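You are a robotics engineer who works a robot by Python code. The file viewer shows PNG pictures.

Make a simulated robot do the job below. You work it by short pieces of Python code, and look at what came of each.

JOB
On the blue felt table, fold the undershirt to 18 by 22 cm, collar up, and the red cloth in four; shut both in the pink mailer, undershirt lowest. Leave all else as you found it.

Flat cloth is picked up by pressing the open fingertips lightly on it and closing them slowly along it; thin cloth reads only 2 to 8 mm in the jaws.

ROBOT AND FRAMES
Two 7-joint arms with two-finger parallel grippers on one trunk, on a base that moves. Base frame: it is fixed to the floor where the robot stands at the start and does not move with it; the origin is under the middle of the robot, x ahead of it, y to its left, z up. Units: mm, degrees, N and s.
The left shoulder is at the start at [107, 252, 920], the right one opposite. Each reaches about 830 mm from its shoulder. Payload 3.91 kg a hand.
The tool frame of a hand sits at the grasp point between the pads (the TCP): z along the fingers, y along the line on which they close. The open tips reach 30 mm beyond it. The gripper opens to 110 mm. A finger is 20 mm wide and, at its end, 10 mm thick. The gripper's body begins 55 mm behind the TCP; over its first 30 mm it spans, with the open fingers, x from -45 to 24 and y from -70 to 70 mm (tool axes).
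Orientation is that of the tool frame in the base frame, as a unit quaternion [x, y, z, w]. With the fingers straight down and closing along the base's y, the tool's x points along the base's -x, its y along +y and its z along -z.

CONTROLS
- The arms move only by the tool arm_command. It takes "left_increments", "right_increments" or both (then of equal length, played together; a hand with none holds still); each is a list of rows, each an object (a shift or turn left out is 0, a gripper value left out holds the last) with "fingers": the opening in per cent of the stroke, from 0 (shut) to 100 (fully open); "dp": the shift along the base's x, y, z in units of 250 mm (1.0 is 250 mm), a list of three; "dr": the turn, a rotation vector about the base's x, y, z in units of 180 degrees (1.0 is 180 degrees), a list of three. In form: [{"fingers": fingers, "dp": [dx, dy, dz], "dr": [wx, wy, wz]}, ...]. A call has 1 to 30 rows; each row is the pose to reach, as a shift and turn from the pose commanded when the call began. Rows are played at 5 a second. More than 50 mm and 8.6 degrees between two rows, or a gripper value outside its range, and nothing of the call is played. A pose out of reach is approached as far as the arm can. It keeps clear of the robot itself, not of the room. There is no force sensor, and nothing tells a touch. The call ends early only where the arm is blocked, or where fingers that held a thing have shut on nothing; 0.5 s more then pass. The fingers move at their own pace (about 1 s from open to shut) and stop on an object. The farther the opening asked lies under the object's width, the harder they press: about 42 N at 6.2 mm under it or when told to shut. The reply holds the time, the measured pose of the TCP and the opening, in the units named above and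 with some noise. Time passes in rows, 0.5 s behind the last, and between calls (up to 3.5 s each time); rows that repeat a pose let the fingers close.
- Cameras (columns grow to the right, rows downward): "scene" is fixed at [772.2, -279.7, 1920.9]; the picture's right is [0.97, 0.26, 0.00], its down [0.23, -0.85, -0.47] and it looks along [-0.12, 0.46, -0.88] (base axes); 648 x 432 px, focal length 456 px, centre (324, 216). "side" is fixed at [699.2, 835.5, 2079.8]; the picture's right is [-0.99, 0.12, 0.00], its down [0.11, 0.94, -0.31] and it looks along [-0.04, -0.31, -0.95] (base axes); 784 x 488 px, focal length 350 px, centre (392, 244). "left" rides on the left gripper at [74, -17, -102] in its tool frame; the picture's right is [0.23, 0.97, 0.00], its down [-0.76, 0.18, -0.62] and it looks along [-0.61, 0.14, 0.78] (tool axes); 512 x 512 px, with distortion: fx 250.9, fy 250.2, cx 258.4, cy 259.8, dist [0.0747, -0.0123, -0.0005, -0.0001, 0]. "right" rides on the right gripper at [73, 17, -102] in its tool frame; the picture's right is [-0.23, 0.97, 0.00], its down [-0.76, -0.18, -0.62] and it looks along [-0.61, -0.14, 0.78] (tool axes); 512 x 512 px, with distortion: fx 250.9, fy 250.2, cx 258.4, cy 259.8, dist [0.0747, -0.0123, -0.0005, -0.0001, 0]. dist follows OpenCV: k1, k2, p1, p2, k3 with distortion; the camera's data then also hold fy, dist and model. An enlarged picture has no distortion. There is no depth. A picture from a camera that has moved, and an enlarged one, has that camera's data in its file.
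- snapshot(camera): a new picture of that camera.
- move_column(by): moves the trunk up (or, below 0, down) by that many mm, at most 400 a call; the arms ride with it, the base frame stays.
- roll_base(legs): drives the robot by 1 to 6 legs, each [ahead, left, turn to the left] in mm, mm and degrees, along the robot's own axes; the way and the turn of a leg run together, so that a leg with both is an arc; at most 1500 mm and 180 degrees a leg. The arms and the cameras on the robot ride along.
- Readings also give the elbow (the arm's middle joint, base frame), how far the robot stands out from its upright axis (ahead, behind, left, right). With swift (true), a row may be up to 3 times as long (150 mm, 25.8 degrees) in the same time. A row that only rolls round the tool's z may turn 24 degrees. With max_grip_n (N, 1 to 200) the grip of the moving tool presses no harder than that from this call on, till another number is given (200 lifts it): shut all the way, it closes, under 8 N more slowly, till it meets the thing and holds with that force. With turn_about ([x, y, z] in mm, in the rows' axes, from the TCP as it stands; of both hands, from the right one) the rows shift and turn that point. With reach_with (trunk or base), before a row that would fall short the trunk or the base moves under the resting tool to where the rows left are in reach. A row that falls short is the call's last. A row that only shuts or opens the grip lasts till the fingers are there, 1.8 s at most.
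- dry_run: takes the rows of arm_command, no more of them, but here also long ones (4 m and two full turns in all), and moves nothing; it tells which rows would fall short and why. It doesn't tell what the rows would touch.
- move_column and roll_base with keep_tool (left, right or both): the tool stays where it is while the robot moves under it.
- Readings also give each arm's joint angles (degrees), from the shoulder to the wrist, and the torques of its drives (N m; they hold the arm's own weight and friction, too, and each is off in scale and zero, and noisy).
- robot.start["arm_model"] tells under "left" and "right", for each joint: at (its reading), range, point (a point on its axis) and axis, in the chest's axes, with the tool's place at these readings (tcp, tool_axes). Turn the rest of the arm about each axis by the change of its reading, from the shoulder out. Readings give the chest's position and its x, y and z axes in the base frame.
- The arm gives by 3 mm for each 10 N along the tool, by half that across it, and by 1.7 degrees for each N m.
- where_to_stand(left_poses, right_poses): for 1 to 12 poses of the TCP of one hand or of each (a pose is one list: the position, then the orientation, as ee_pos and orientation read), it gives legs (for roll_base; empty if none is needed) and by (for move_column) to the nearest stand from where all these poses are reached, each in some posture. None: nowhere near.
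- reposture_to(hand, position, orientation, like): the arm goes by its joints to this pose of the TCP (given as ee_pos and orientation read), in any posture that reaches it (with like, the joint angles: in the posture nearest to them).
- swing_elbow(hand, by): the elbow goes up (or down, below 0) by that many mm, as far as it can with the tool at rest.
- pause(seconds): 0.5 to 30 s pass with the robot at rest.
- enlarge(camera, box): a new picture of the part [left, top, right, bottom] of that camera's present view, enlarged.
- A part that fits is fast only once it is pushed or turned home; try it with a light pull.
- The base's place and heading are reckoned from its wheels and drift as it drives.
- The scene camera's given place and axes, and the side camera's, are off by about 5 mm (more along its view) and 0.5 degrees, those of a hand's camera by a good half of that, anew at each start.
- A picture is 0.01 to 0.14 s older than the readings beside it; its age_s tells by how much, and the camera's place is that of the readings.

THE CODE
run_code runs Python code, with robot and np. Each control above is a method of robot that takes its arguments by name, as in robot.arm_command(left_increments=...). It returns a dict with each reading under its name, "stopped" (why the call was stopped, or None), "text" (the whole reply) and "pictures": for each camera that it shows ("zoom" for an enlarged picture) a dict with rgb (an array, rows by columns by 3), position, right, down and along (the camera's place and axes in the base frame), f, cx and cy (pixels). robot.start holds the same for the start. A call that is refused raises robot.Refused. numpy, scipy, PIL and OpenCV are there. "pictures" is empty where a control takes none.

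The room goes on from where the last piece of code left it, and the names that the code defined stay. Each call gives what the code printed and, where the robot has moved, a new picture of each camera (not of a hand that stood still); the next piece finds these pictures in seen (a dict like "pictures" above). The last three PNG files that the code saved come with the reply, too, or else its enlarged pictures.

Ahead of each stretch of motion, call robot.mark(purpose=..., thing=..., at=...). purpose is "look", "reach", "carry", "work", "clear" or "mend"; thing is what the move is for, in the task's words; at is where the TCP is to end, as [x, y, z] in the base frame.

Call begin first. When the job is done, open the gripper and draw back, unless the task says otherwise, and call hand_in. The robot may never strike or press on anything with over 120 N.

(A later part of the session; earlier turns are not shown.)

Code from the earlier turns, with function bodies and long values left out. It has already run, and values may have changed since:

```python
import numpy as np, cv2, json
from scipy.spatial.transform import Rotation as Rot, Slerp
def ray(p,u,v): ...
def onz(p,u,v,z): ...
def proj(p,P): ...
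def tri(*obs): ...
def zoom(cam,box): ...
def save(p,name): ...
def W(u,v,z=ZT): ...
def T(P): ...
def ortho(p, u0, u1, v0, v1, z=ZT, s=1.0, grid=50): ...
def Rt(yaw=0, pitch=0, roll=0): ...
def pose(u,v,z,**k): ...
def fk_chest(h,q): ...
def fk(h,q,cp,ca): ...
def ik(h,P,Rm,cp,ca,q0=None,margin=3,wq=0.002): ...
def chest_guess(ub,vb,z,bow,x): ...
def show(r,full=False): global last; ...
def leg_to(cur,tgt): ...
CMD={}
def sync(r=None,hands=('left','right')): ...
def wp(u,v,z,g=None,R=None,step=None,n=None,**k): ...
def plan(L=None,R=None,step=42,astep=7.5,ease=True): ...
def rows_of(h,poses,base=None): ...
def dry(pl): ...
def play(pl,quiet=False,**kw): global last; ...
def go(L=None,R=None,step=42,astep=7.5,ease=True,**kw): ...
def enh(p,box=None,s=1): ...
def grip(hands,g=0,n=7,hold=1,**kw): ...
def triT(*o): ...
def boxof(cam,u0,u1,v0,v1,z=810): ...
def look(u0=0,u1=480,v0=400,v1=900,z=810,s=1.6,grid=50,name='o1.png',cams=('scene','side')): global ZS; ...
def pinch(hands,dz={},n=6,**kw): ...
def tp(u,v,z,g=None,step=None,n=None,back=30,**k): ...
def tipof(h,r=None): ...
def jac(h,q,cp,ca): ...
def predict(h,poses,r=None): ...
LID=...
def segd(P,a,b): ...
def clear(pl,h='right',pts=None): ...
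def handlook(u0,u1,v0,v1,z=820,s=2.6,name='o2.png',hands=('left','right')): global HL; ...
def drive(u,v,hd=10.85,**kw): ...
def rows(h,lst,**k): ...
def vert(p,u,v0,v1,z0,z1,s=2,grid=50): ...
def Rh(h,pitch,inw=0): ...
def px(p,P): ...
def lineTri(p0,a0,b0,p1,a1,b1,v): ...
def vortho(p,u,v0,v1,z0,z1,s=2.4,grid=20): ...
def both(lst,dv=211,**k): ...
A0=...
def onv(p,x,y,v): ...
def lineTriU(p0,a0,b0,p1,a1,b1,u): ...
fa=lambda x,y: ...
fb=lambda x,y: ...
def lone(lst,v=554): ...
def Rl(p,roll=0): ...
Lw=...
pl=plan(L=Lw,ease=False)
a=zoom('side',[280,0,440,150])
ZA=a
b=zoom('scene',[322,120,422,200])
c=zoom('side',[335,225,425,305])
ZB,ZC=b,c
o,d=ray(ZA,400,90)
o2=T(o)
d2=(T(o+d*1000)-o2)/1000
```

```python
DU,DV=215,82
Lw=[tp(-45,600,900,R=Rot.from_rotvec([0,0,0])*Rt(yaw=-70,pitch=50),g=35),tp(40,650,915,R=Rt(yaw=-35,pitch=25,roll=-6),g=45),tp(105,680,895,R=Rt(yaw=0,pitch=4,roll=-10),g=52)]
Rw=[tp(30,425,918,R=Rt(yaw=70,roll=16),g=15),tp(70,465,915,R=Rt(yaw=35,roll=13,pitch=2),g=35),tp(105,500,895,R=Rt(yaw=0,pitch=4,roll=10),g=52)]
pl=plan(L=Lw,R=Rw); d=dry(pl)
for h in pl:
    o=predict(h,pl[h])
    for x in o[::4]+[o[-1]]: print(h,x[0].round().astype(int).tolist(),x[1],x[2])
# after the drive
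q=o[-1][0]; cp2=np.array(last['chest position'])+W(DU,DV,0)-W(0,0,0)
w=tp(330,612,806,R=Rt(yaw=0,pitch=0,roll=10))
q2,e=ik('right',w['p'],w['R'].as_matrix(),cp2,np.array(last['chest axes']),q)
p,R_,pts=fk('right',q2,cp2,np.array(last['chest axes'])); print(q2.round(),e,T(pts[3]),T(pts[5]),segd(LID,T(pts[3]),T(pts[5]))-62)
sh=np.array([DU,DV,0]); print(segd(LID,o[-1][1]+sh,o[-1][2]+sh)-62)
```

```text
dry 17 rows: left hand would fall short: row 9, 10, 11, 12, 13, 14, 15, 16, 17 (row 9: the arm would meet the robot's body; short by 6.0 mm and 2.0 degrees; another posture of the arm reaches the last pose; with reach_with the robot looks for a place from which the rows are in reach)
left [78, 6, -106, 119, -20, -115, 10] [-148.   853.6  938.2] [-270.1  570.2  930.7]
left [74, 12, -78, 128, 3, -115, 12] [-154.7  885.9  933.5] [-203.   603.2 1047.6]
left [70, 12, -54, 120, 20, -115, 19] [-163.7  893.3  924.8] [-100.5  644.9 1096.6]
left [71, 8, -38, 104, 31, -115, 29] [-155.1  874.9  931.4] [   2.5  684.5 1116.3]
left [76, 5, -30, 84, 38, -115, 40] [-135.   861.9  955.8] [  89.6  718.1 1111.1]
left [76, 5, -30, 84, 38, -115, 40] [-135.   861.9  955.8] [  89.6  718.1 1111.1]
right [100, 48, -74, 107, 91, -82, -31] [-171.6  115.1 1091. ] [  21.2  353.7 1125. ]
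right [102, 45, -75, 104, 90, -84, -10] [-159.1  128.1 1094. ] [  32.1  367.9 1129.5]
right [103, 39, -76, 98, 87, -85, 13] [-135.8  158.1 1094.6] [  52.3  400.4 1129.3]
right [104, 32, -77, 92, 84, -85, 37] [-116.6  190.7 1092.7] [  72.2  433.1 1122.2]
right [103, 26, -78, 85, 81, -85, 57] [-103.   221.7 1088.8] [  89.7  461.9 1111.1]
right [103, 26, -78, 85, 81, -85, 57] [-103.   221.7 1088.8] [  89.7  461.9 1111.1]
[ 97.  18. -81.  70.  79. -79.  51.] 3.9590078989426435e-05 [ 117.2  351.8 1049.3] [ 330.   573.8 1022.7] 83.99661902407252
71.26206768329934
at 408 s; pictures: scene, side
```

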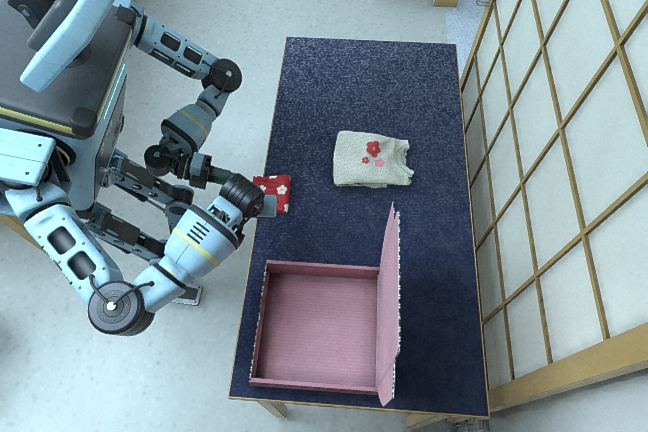

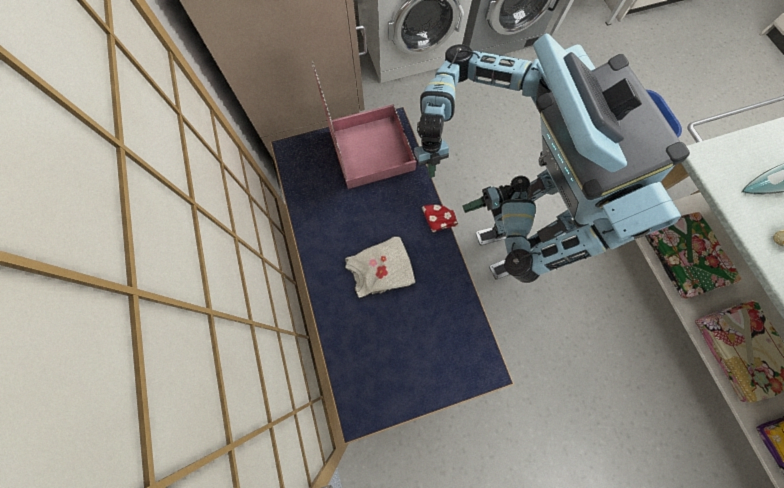

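```python
cands={
'A':[tp(-20,690,885,R=Rt(yaw=-90,pitch=62,roll=-12),g=35),tp(60,715,905,R=Rt(yaw=-55,pitch=30,roll=-18),g=45),tp(105,680,895,R=Rt(yaw=0,pitch=4,roll=-10),g=52)],
'B':[tp(20,660,880,R=Rt(yaw=-80,pitch=60,roll=-25),g=35),tp(90,700,895,R=Rt(yaw=-40,pitch=28,roll=-25),g=45),tp(105,680,895,R=Rt(yaw=0,pitch=4,roll=-10),g=52)]}
for k,Lw in cands.items():
    pl=plan(L=Lw,R=Rw); d=dry(pl); o=predict('left',pl['left'])
    for x in o[::4]+[o[-1]]: print(k,x[0].round().astype(int).tolist(),x[1],x[2])
```

```text
dry 20 rows: every row is in reach
A [79, 9, -108, 121, -21, -114, 11] [-144.7  870.7  943.6] [-268.   588.4  924.1]
A [85, 37, -94, 137, -2, -95, 18] [-163.4 1022.6 1001.9] [-196.7  715.7 1001.1]
A [87, 42, -76, 129, 32, -82, 24] [-168.8 1048.2 1028. ] [-105.1  748.1 1062. ]
A [90, 38, -68, 114, 54, -82, 31] [-151.4 1030.6 1036.1] [ -23.5  756.  1095.4]
A [92, 27, -64, 97, 64, -91, 47] [-120.6  977.2 1036.5] [  45.1  727.2 1109.1]
A [93, 21, -62, 84, 69, -95, 55] [-107.2  944.7 1039. ] [  89.7  718.1 1111.1]
dry 19 rows: every row is in reach
B [79, 8, -108, 119, -22, -113, 12] [-146.5  866.   940.8] [-265.5  581.8  921.5]
B [80, 33, -92, 130, -9, -86, 30] [-166.6 1002.7  976.5] [-179.5  694.3  975.1]
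B [84, 40, -76, 125, 24, -74, 36] [-170.2 1037.3 1009.2] [ -93.7  739.4 1035.7]
B [88, 39, -68, 110, 56, -71, 36] [-158.4 1036.4 1030.1] [  -4.2  773.3 1077.6]
B [94, 27, -66, 93, 68, -88, 52] [-116.2  973.9 1044.4] [  62.   729.6 1106. ]
B [95, 23, -66, 84, 72, -93, 56] [-105.   949.9 1050.4] [  89.7  718.1 1111.1]
at 408 s; pictures: scene, side
```

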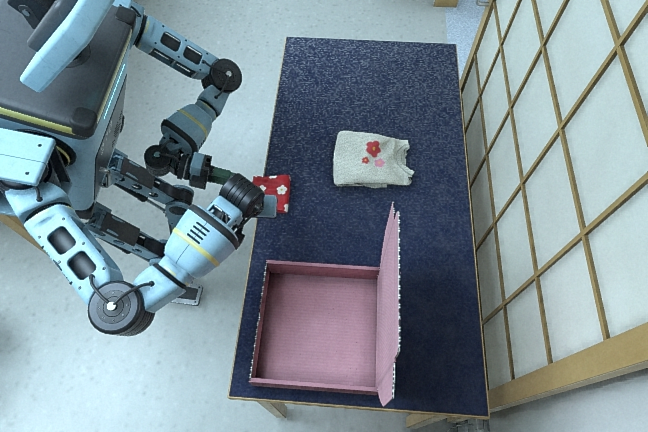

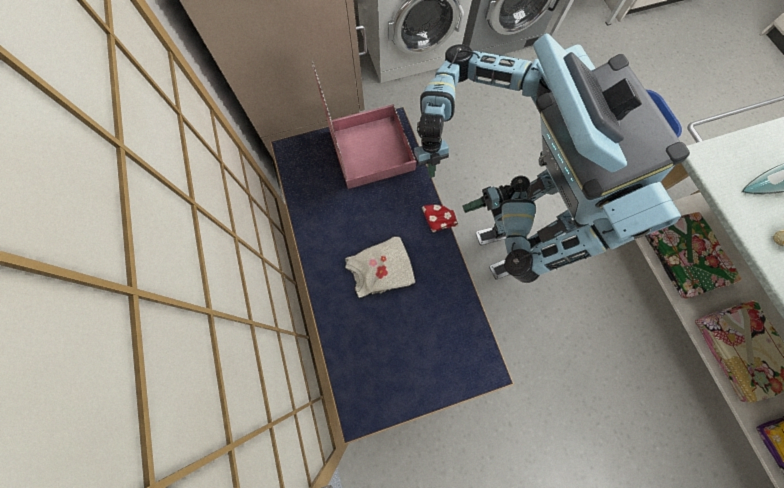

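```python
robot.mark(purpose='reach',thing='undershirt, side edges',at=W(328,735,836).tolist())
Lw=[tp(-48,592,872,R=Rt(yaw=-87,pitch=68,roll=-8),g=28)]+cands['B']
Rw2=[tp(24,422,916,R=Rt(yaw=82,roll=17),g=5)]+Rw
pl=plan(L=Lw,R=Rw2); d=dry(pl)
if 'every row' in d['text']:
    r=play(pl)
    if not r.get('stopped'):
        r=drive(-255,672)
        print(tipof('left'),tipof('right'))
        handlook(160,460,520,820,z=815,s=2.4)
        look(160,460,520,820,z=815,s=2.4)
```

```text
dry 19 rows: every row is in reach
left at [102.9 684.6 924.4] err [ 0.  -0.6 -0.1] 0.2 gap 50.2 q [88, 18, -54, 84, 62, -100, 53] tq [20.97, 1.1, 3.89, 3.52]
right at [103.4 494.2 924.3] err [ 0.5 -0.6 -0.2] 0.4 gap 50.6 q [103, 26, -78, 84, 81, -85, 57] tq [18.62, -0.96, 8.3, 0.88]
  t 411.8 chest [-426.   596.  1157.7]
t 413.9 stopped: None
left T [315.8 762.2 924.2] gap 50.2 q [88.1, 18.5, -53.9, 84.3, 62.4, -100.5, 52.6] elb [ 101.8 1009.9 1015. ]
right T [314.8 572.5 923.8] gap 50.6 q [103.3, 26.3, -78.0, 84.6, 80.7, -84.9, 56.7] elb [ 106.4  301.2 1089.1]
base [148.7, 415.7, 10.4] chest [-213.5  677.9 1157.5] bow 25.7 [-412.0, 103.0]
base T [-257.3  683.3    0. ] [210.9, 82.9, 0.0]
[317.9 756.9 894.7] [316.8 577.6 894.3]
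at 414 s; pictures: scene, right, left, side, o2.png, o1.png
```

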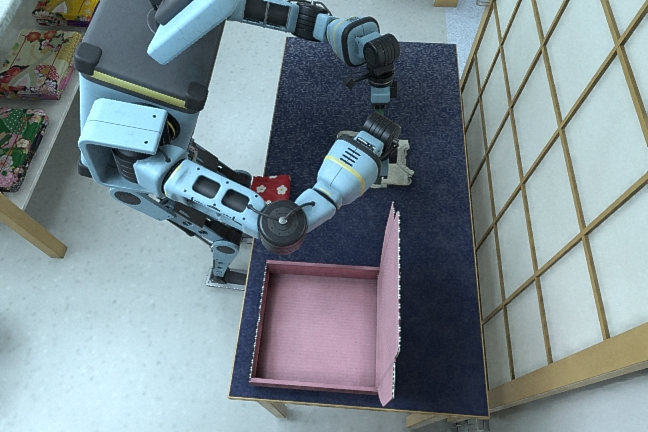

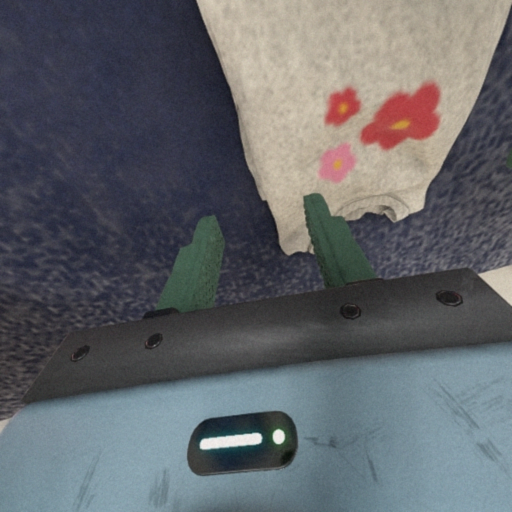

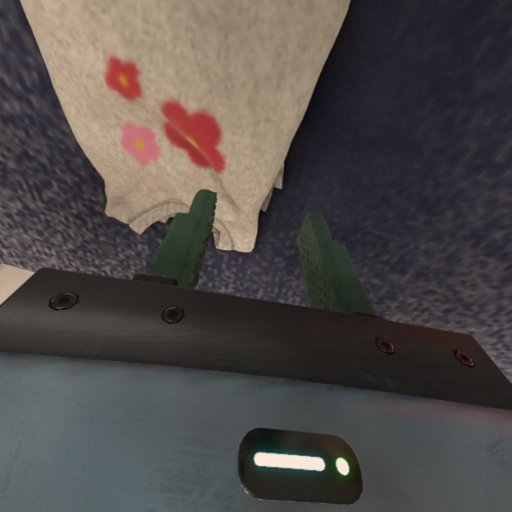

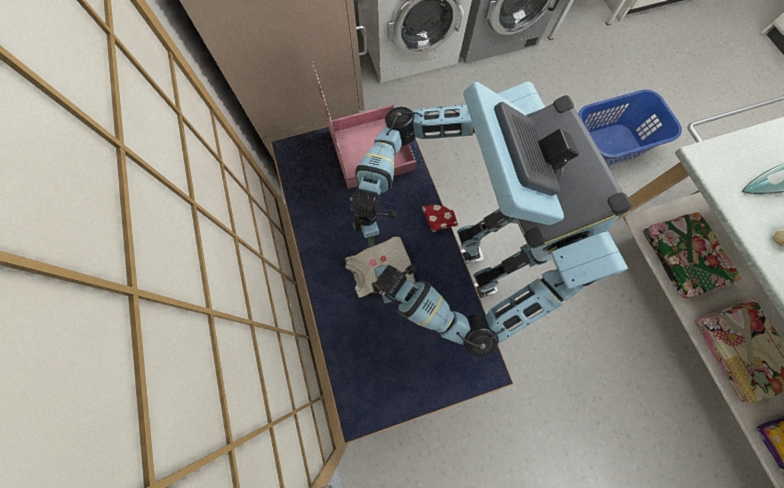

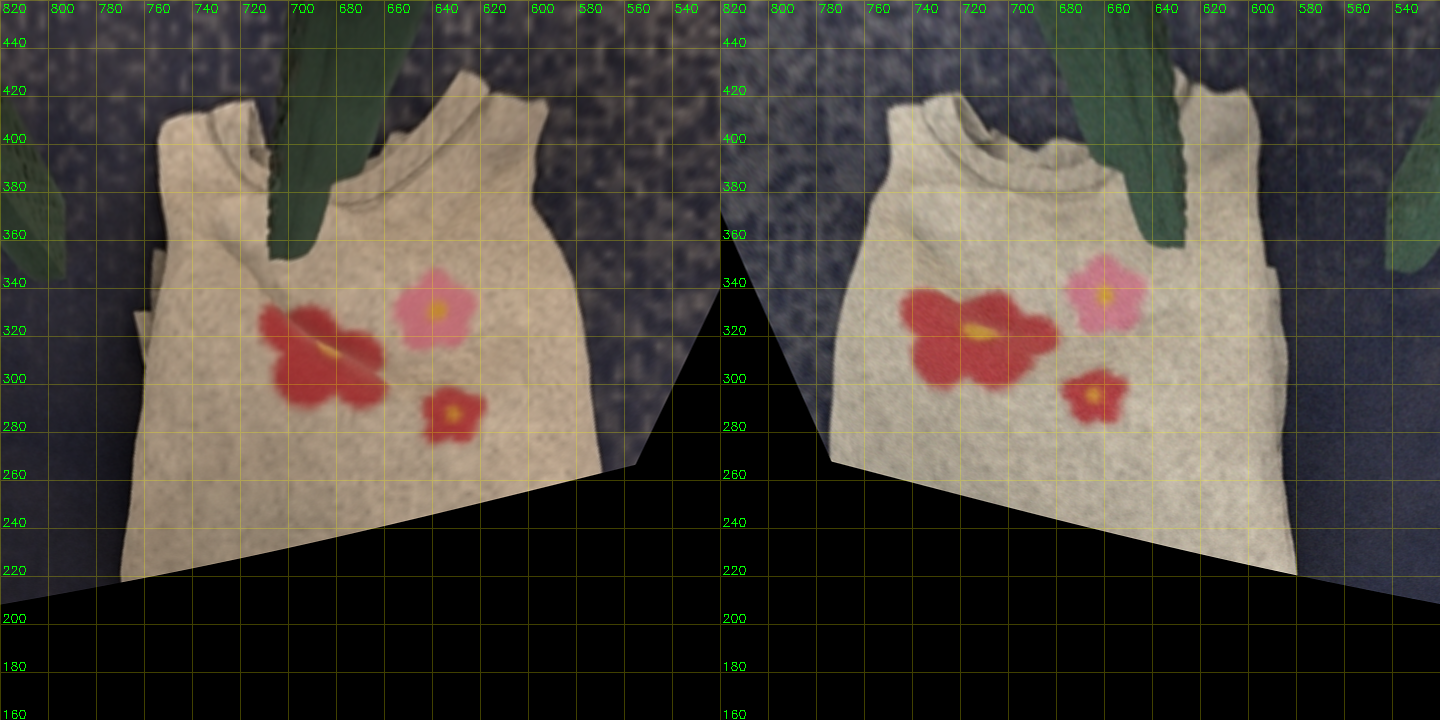

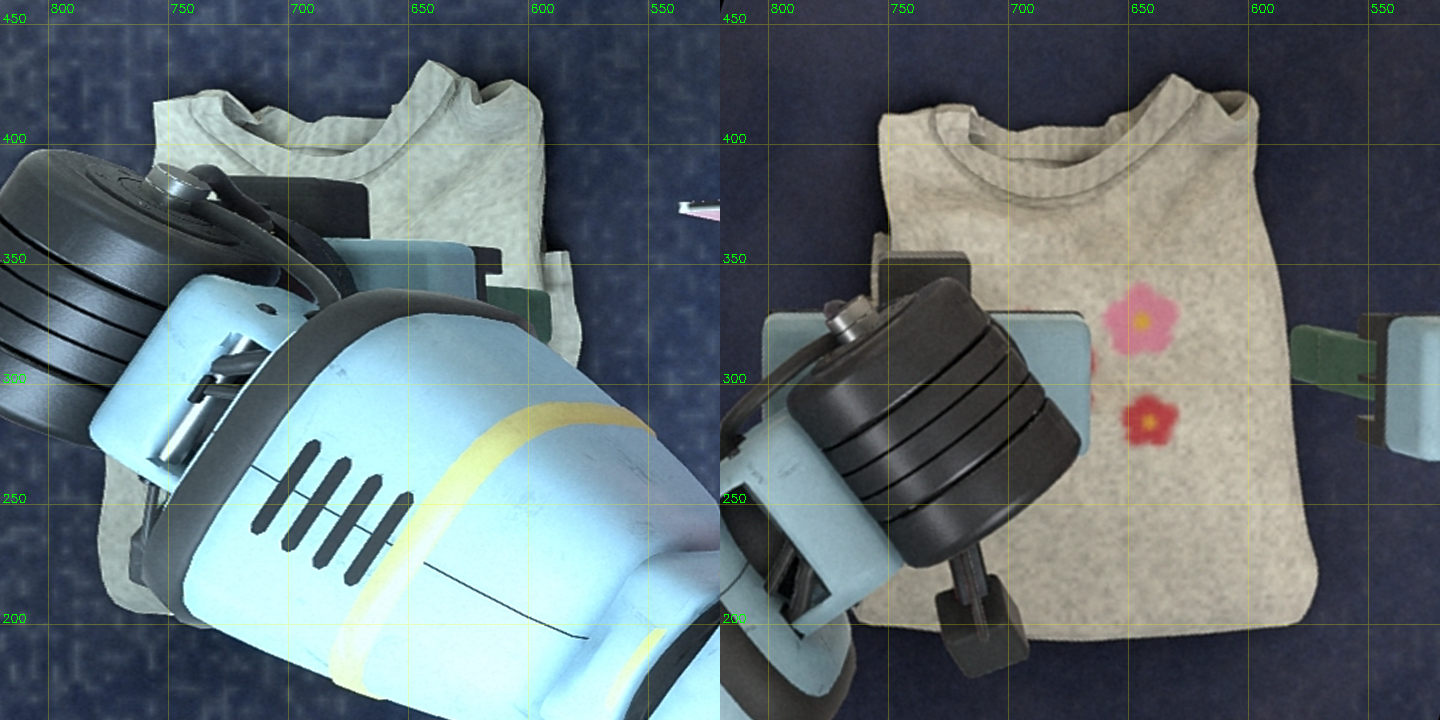

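```python
RL=Rt(yaw=0,roll=-10); RRr=Rt(yaw=0,roll=10)
pl=plan(L=[tp(332,740,850,R=RL,g=56),tp(332,739,807.7,R=RL,g=56,step=16)],R=[tp(332,608,849,R=RRr,g=56),tp(332,609,806.5,R=RRr,g=56,step=16)],step=30)
d=dry(pl)
if 'every row' in d['text']:
    r=play(pl); print(tipof('left'),tipof('right'))
    a=zoom('left',[150,100,380,330]); b=zoom('right',[140,100,370,330]); save(np.hstack([a['rgb'],b['rgb']]),'o2.png')
```

```text
dry 6 rows: every row is in reach
left at [331.4 744.3 838.5] err [-0.6  0.1  1.3] 0.2 gap 55.2 q [84, 13, -57, 69, 59, -93, 46] tq [19.69, 0.93, 2.57, 3.59]
right at [331.4 603.8 837.4] err [-0.6  0.   1.4] 0.1 gap 54.6 q [97, 17, -80, 68, 78, -80, 49] tq [19.01, -0.48, 6.98, 1.34]
  t 415.5 chest [-214.1  677.9 1157.8]
[331.4 739.1 809. ] [331.4 609.  807.9]
at 416 s; pictures: scene, right, left, side, o2.png
```

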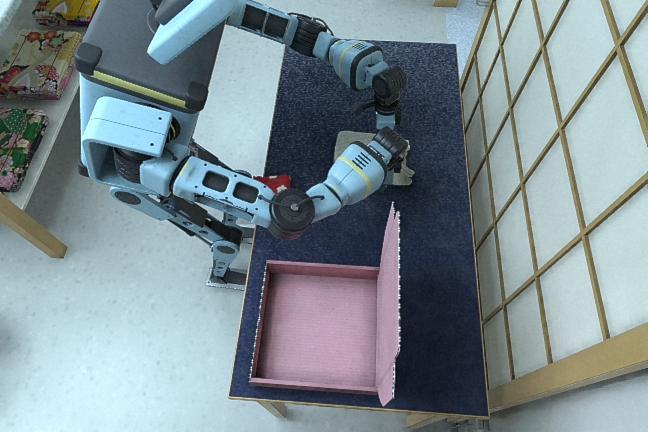

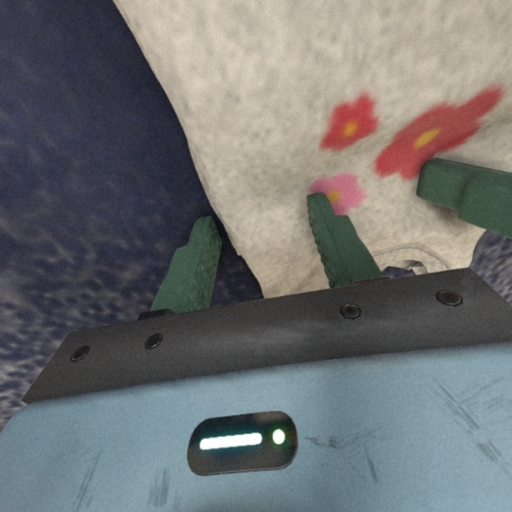

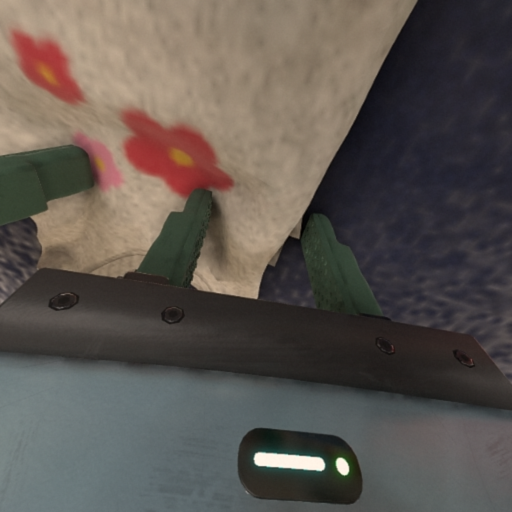

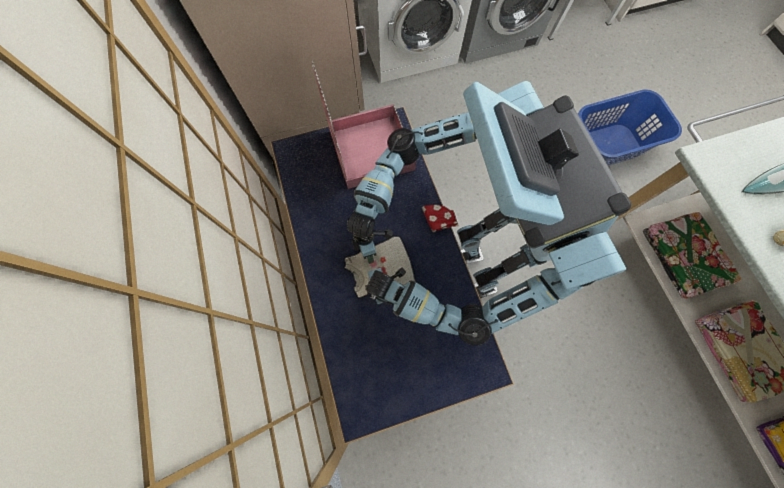

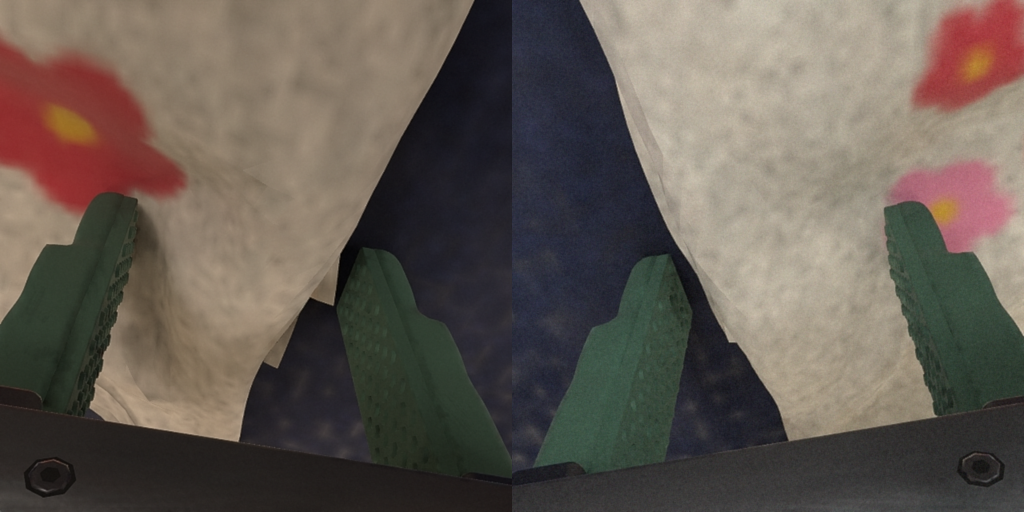

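```python
gs=[49,42,35,28,21,14,7,0,0,0]
L=[];Rr=[]
for g in gs:
    f=(56-max(g,4))/52
    L.append((332,739-4*f,807.7-4.6*f,g)); Rr.append((332,609+4*f,806.5-4.6*f,g))
pl={'left':rows('left',L,R=RL),'right':rows('right',Rr,R=RRr)}
d=dry(pl)
if 'every row' in d['text']:
    r=play(pl); print(tipof('left'),tipof('right'))
    a=zoom('left',[150,100,380,330]); b=zoom('right',[140,100,370,330]); save(np.hstack([a['rgb'],b['rgb']]),'o2.png')
```

```text
dry 10 rows: every row is in reach
left at [331.9 737.1 839.5] err [-0.1 -3.1  6.9] 0.9 gap 8.4 q [84, 12, -57, 69, 59, -92, 45] tq [14.44, 4.36, -0.7, 0.66]
right at [331.4 610.5 837.8] err [-0.6  2.7  6.4] 1.0 gap 8.8 q [96, 16, -79, 68, 78, -79, 49] tq [15.08, 3.25, 3.36, -1.49]
  t 437.2 chest [-215.2  677.8 1157.7]
[332.1 731.6 810. ] [331.5 616.2 808.3]
at 437 s; pictures: scene, right, left, side, o2.png
```

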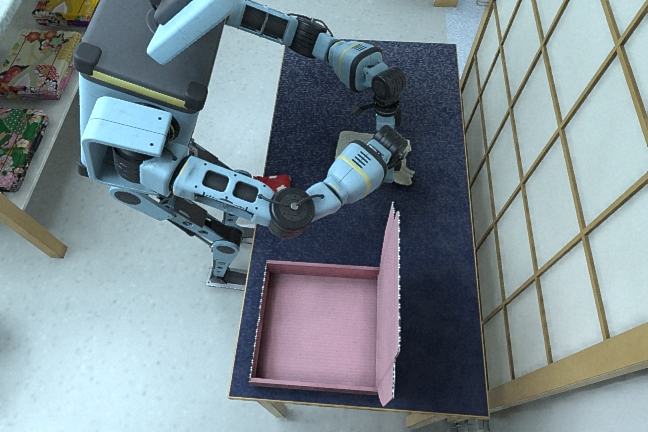

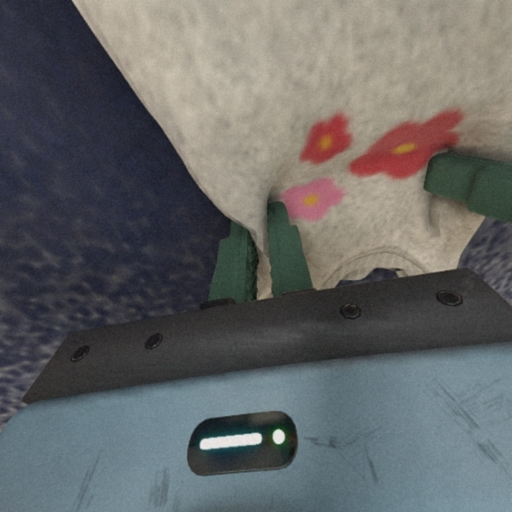

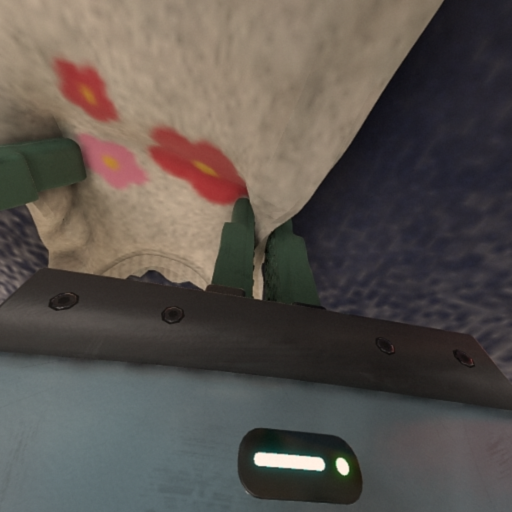

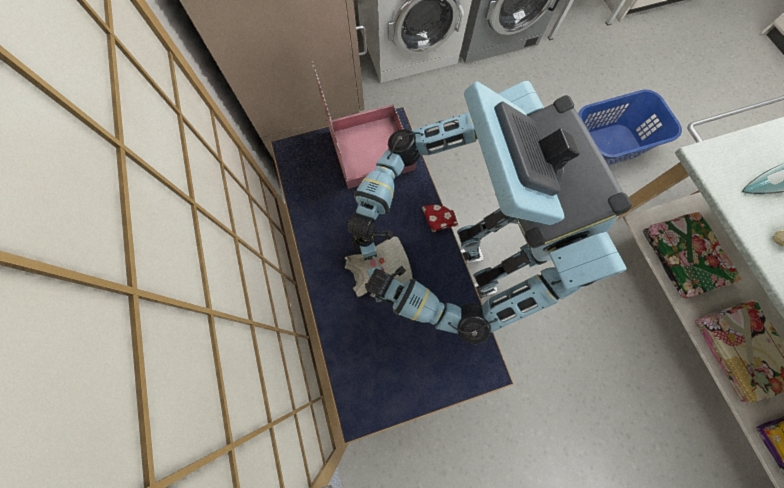

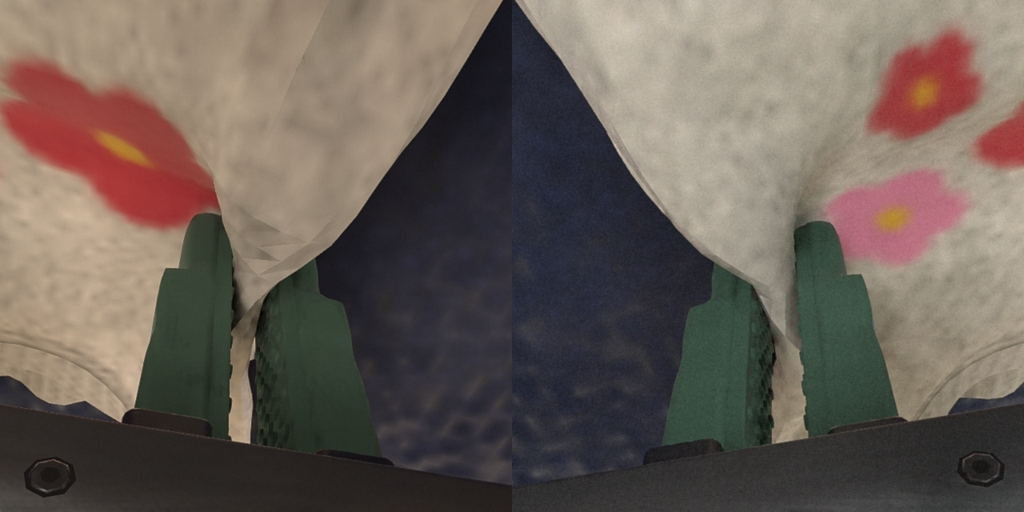

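```python
robot.mark(purpose='carry',thing='undershirt, into the pink mailer',at=W(212,228,842).tolist())
def sh(lst,c=674,hw=57.5,roll=10):
    L=[tp(u,c+hw,z+0.8,R=Rt(yaw=0,pitch=p,roll=-roll),step=s,g=0) for u,z,p,s in lst]
    Rr=[tp(u,c-hw,z-0.8,R=Rt(yaw=0,pitch=p,roll=roll),step=s,g=0) for u,z,p,s in lst]
    return L,Rr
L,Rr=sh([(331,818,2,12),(322,855,12,22),(298,900,22,25)])
pl=plan(L=L,R=Rr); d=dry(pl)
if 'every row' in d['text']:
    r=play(pl)
    a=zoom('scene',[320,105,430,200]); save(a['rgb'],'o1.png')
```

```text
dry 7 rows: every row is in reach
left at [285.7 734.9 928.3] err [-1.1 -1.4  0.1] 0.2 gap 7.6 q [83, 21, -58, 104, 46, -96, 66] tq [18.97, 2.58, 4.43, 2.23]
right at [286.  612.9 926.4] err [-0.8  1.2 -0.2] 0.1 gap 8.2 q [103, 28, -82, 104, 61, -79, 77] tq [17.64, 1.53, 8.5, -0.45]
  t 439.3 chest [-213.8  677.7 1157. ]
at 439 s; pictures: scene, right, left, side, o1.png
```

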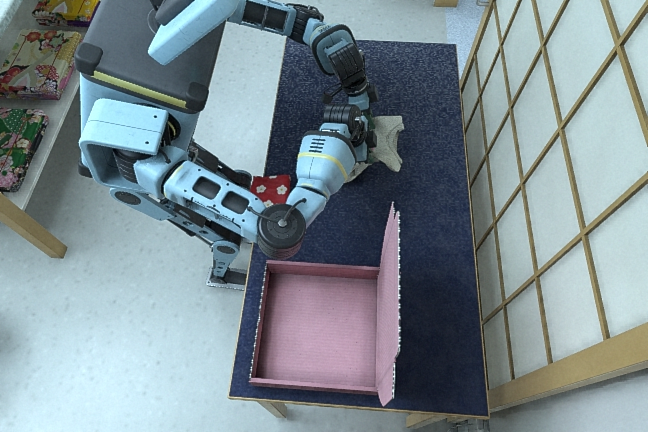

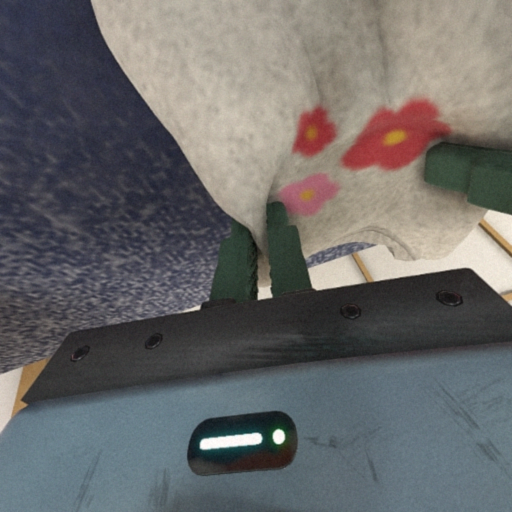

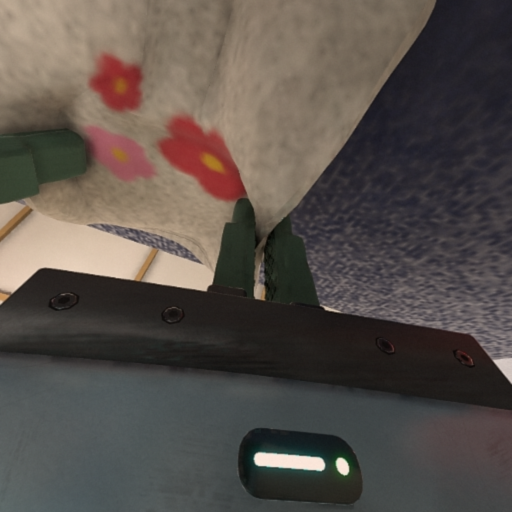

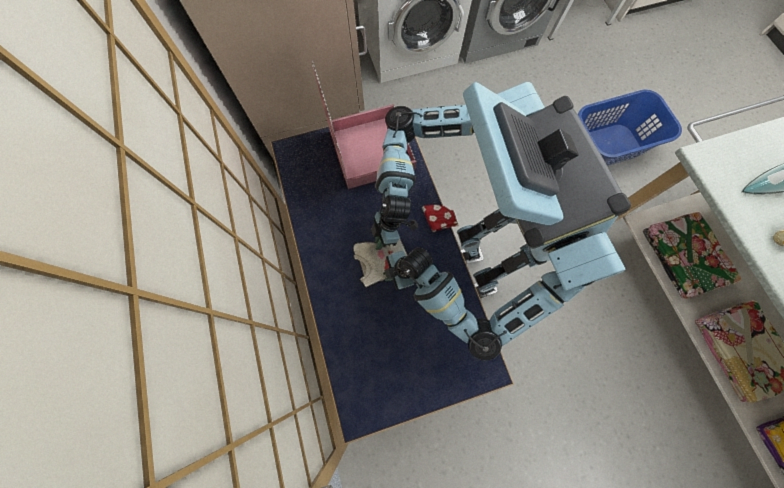

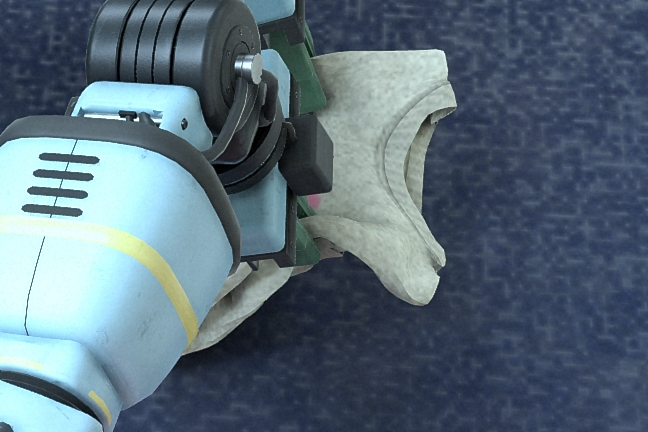

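```python
L,Rr=sh([(250,965,28,30),(195,1030,30,30)],hw=56.5)
pl=plan(L=L,R=Rr); d=dry(pl)
if 'every row' in d['text']:
    r=play(pl); print(T(r['left_elbow']),T(r['right_elbow']))
    ZB=zoom('scene',[285,70,415,200]); ZC=zoom('side',[365,205,475,305]); save(np.hstack([ZB['rgb'],ZC['rgb'][:432]]),'o1.png')
```

```text
dry 7 rows: every row is in reach
left at [ 179.5  734.2 1056.1] err [-0.5 -0.8 -0.3] 0.3 gap 7.6 q [110, 28, -70, 129, 65, -102, 96] tq [16.69, 2.33, 4.37, -0.58]
right at [ 179.6  614.1 1054.6] err [-0.4  1.1 -0.2] 0.4 gap 8.2 q [114, 29, -74, 129, 67, -97, 97] tq [15.2, 0.2, 7.67, -2.02]
  t 442.3 chest [-213.4  677.7 1156.5]
[ 114.9 1056.3 1126.1] [ 105.5  285.1 1144.9]
at 442 s; pictures: scene, right, left, side, o1.png
```

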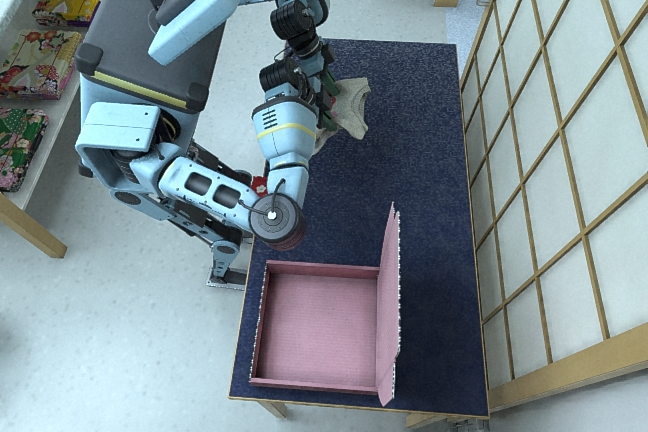

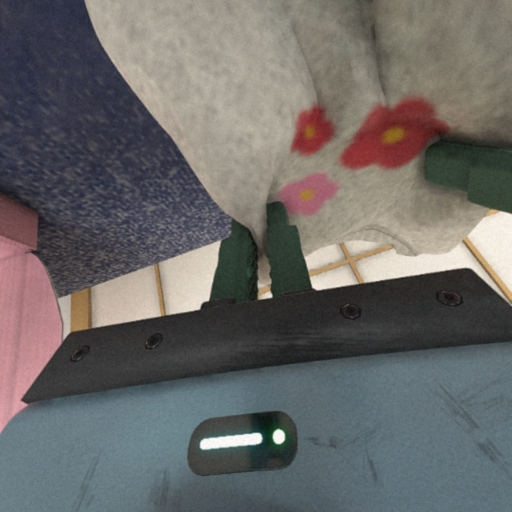

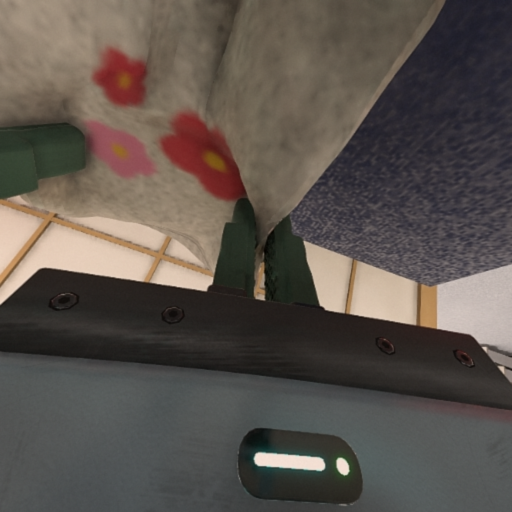

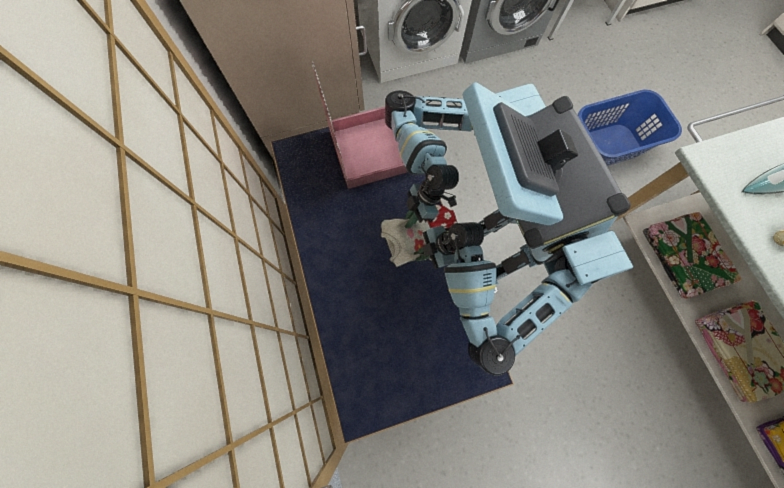

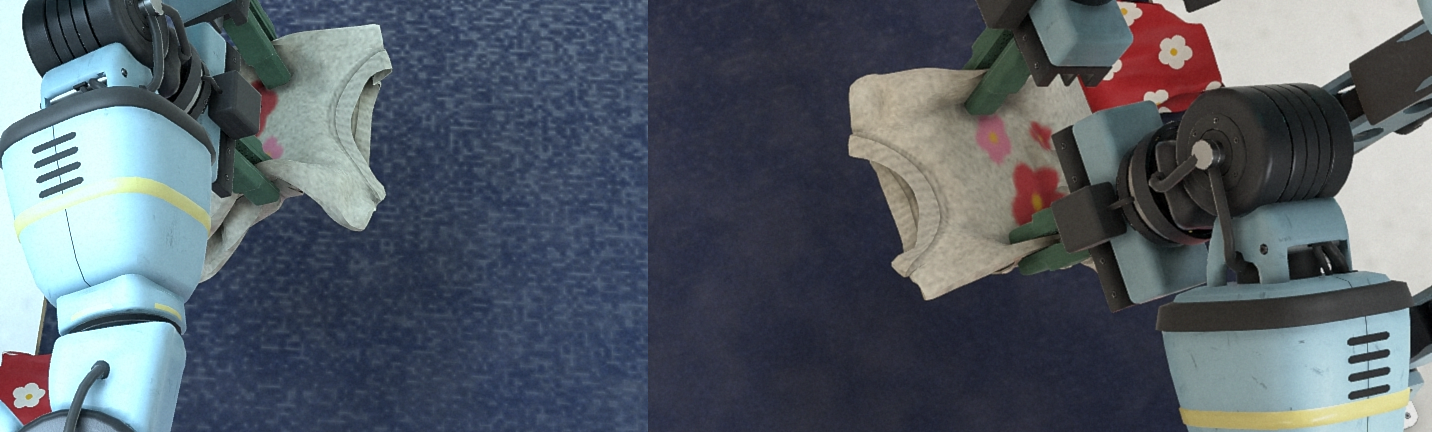

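```python
c1=triT((ZB,381,25),(ZC,925-648,300)); c2=triT((ZB,385,195),(ZC,850-648,152)); print(c1,c2)
if max(c1[0][0],c2[0][0])<300:
    b=last['robot x, y, heading']; bT=T([b[0],b[1],0])
    r=drive(bT[0],bT[1]-504)
    CMD['left']['g']=0;CMD['right']['g']=0
    print(tipof('left'),tipof('right'))
    ZB=zoom('scene',[220,210,420,410]); ZC=zoom('side',[310,60,460,200]); save(np.hstack([ZB['rgb'],ZC['rgb'][:432]]),'o1.png')
```

```text
(array([ 272.2,  746.2, 1070.5]), [1.6, 1.6]) (array([ 283.1,  623.5, 1019.8]), [0.9, 0.9])
t 453.3 stopped: stopped in leg 1: the robot was blocked; the commanded pose is now the measured one
left T [ 177.8  330.9 1055.5] gap 7.6 q [109.7, 27.5, -70.0, 128.6, 64.5, -101.3, 96.5] elb [ 114.3  654.1 1125.9]
right T [ 175.9  213.1 1053.4] gap 8.2 q [113.7, 29.1, -74.2, 128.6, 66.9, -96.8, 96.7] elb [ 101.  -115.2 1145. ]
base [222.6, 18.1, 9.8] chest [-216.4  277.4 1156.5] bow 25.7 [-411.0, 104.0]
base T [-259.5  278.9    0. ] [4.0, -504.0, 0.0]
[ 192.7  326.1 1029.9] [ 190.7  217.7 1027.7]
at 454 s; pictures: scene, right, left, side, o1.png
```

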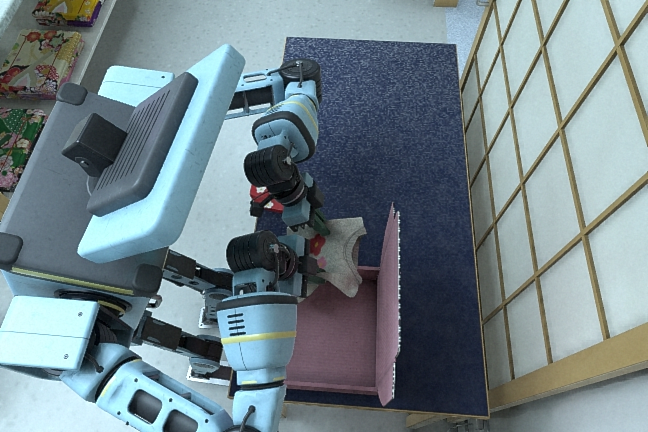

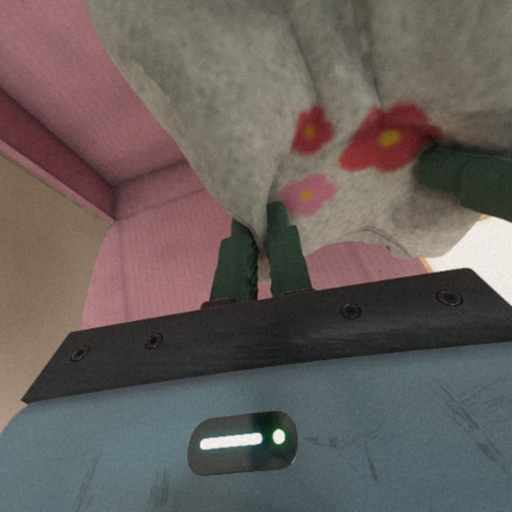

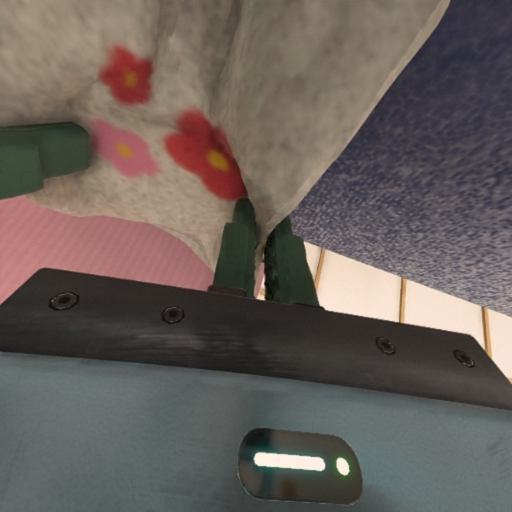

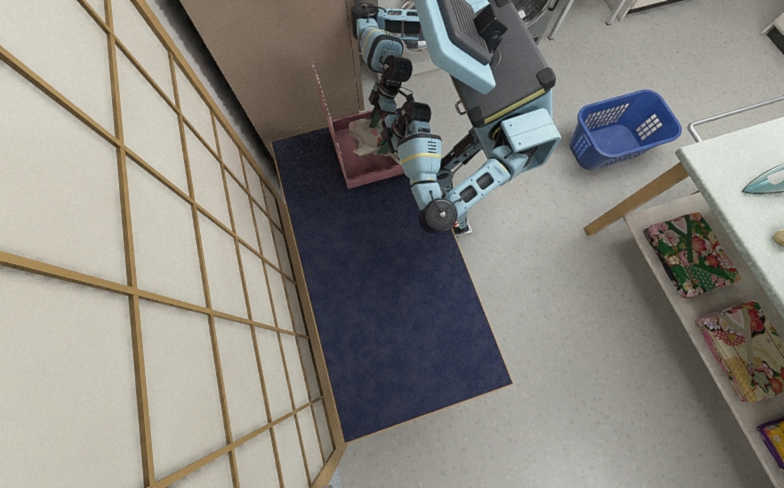

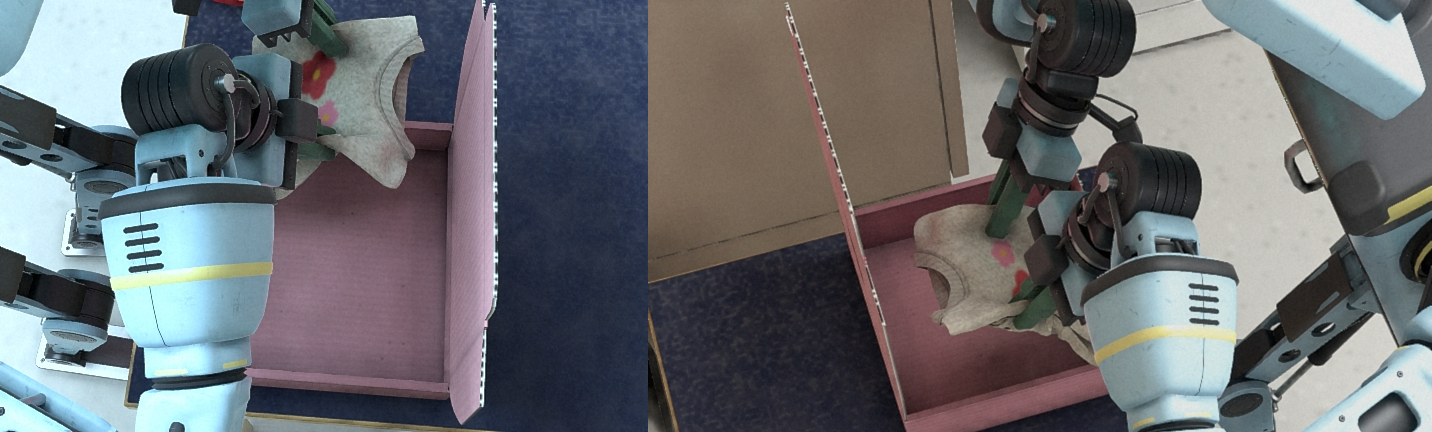

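```python
print(last['text'][:1500])
print('handle top',triT((ZA,403,90),(A0['left'],428,50)),'bottom',triT((ZA,408,175),(A0['left'],374,37)))
a=zoom('side',[310,0,430,90]); b=zoom('scene',[150,330,330,432]); save(np.hstack([a['rgb'][:432],b['rgb']]),'o1.png'); Z1,Z2=a,b
```

```text
clock: 453.3
left_ee_pos: [642.3, 151.4, 1055.5]
left_orientation: [-0.112, 0.956, -0.063, 0.265]
left_finger_gap: 7.6
left_joint angles: [109.7, 27.5, -70.0, 128.6, 64.5, -101.3, 96.5]
left_joint torques: [16.46, 1.8, 4.26, -1.14, -0.65, -0.61, 0.19]
left_elbow: [519.1, 456.9, 1125.9]
right_ee_pos: [662.6, 35.4, 1053.4]
right_orientation: [-0.069, 0.961, 0.109, 0.245]
right_finger_gap: 8.2
right_joint angles: [113.7, 29.1, -74.2, 128.6, 66.9, -96.8, 96.7]
right_joint torques: [14.83, -0.18, 7.44, -1.86, -0.43, -0.3, 0.03]
right_elbow: [650.9, -301.1, 1145.0]
trunk travel left (down, up): [-411.0, 104.0]
robot x, y, heading: [222.6, 18.1, 9.8]
stands out: [460.0, 290.0, 450.0, 460.0]
chest position: [265.3, 24.7, 1156.5]
chest axes: [[0.8869, 0.1581, -0.4341], [-0.1754, 0.9845, 0.0001], [0.4274, 0.076, 0.9009]]
stopped in leg 1: the robot was blocked; the commanded pose is now the measured one
handle top (array([  98.3, -188.7, 1066.9]), [3.6, 3.6]) bottom (array([  97.9, -188.1,  948.1]), [7.2, 7.2])
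at 454 s; pictures: o1.png
```

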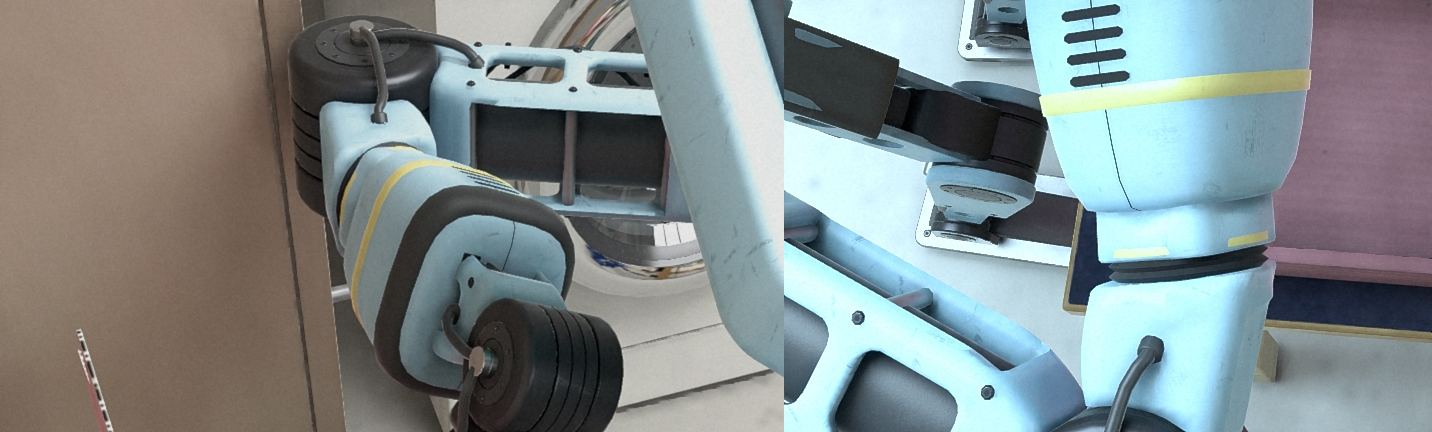

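```python
def vline(p0,a0,b0,p1,a1,b1,z):
    M=[];c=[]
    for p,a,b in((p0,a0,b0),(p1,a1,b1)):
        o,d1=ray(p,*a);_,d2=ray(p,*b);n=np.cross(d1,d2);M.append(n);c.append(n@o)
    M.append([0,0,1]);c.append(z)
    return T(np.linalg.solve(np.array(M),np.array(c)))
print(vline(ZA,(370,2),(407,355),A0['left'],(362,13),(508,52),1100))
CAB=np.array([(128,v,z) for v in np.arange(-172,-700,-15) for z in np.arange(600,1500,20)]+[(u,-172,z) for u in np.arange(128,700,15) for z in np.arange(600,1500,20)]+[(u,-183,z) for u in (90,105,120) for z in np.arange(940,1080,10)],float)
def armclear(h,poses,cp=None,q0=None,pts=CAB):
    r=dict(last)
    if cp is not None: r['chest position']=list(cp)
    if q0 is not None: r[h+'_joint angles']=list(q0)
    o=predict(h,poses,r); out=[]
    for q,e,w,t in o:
        P=fk(h,q,np.array(r['chest position']),np.array(r['chest axes']))[2]; s=T(P[1])
        out.append(min(segd(pts,e,w),segd(pts,s,e))-66)
    return np.round(out).astype(int).tolist(),o
print(armclear('right',[CMD['right']])[0])
sv={h:dict(CMD[h]) for h in CMD}
for du,dv in((0,0),(-70,0),(-100,0),(-100,-50),(-130,-50),(-130,-100)):
    off=W(du,dv,0)-W(0,0,0)
    for h in CMD: CMD[h]=dict(sv[h]); CMD[h]['p']=sv[h]['p']+off
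    L,Rr=sh([(195,980,30,30),(205,890,26,30),(215,815,8,30)],c=170,hw=55.5)
    pl=plan(L=L,R=Rr)
    c,o=armclear('right',pl['right'],cp=np.array(last['chest position'])+off)
    c2,o2=armclear('left',pl['left'],cp=np.array(last['chest position'])+off,pts=LID)
    print(du,dv,c,o[-1][1],o[-1][0].round(),'| left lid',min(c2),o2[-1][0].round())
for h in CMD: CMD[h]=sv[h]
```

```text
[ 128.9 -194.8 1100. ]
[-4]
0 0 [-12, -13, -4, 5, 7, 0, -5, -9, -15, -20, -22] [  34.8 -192.1 1055.1] [ 94.  45. -84. 112.  69. -74.  67.] | left lid 82 [ 94.  12. -84.  95.  62. -82.  83.]
-70 0 [44, 39, 41, 47, 50, 47, 41, 38, 35, 29, 26, 25] [ -10.1 -161.5 1055.9] [ 96.  38. -83.  96.  73. -74.  57.] | left lid 82 [ 95.   8. -81.  78.  65. -79.  70.]
-100 0 [64, 62, 65, 69, 70, 66, 60, 56, 54, 48, 46, 46] [ -28.8 -144.9 1056.5] [ 97.  35. -82.  88.  74. -74.  52.] | left lid 82 [ 96.   5. -80.  69.  66. -78.  64.]
-100 -50 [50, 51, 51, 49, 44, 37, 33, 31, 27, 26, 26] [ -11.4 -160.8 1053.1] [ 97.  28. -83.  86.  73. -74.  57.] | left lid 82 [ 95.  13. -80.  77.  67. -78.  63.]
-130 -50 [75, 76, 76, 74, 69, 63, 57, 53, 51, 48, 48, 50] [ -32.6 -141.4 1054.8] [ 98.  25. -82.  77.  74. -74.  51.] | left lid 82 [ 96.  10. -79.  68.  68. -77.  57.]
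-130 -100 [76, 72, 66, 59, 52, 45, 39, 36, 34, 32, 34, 37] [ -20.7 -152.7 1053.2] [ 98.  18. -82.  73.  73. -74.  54.] | left lid 82 [ 96.  18. -78.  74.  69. -77.  56.]
at 454 s; pictures: none, as the robot has not moved
```

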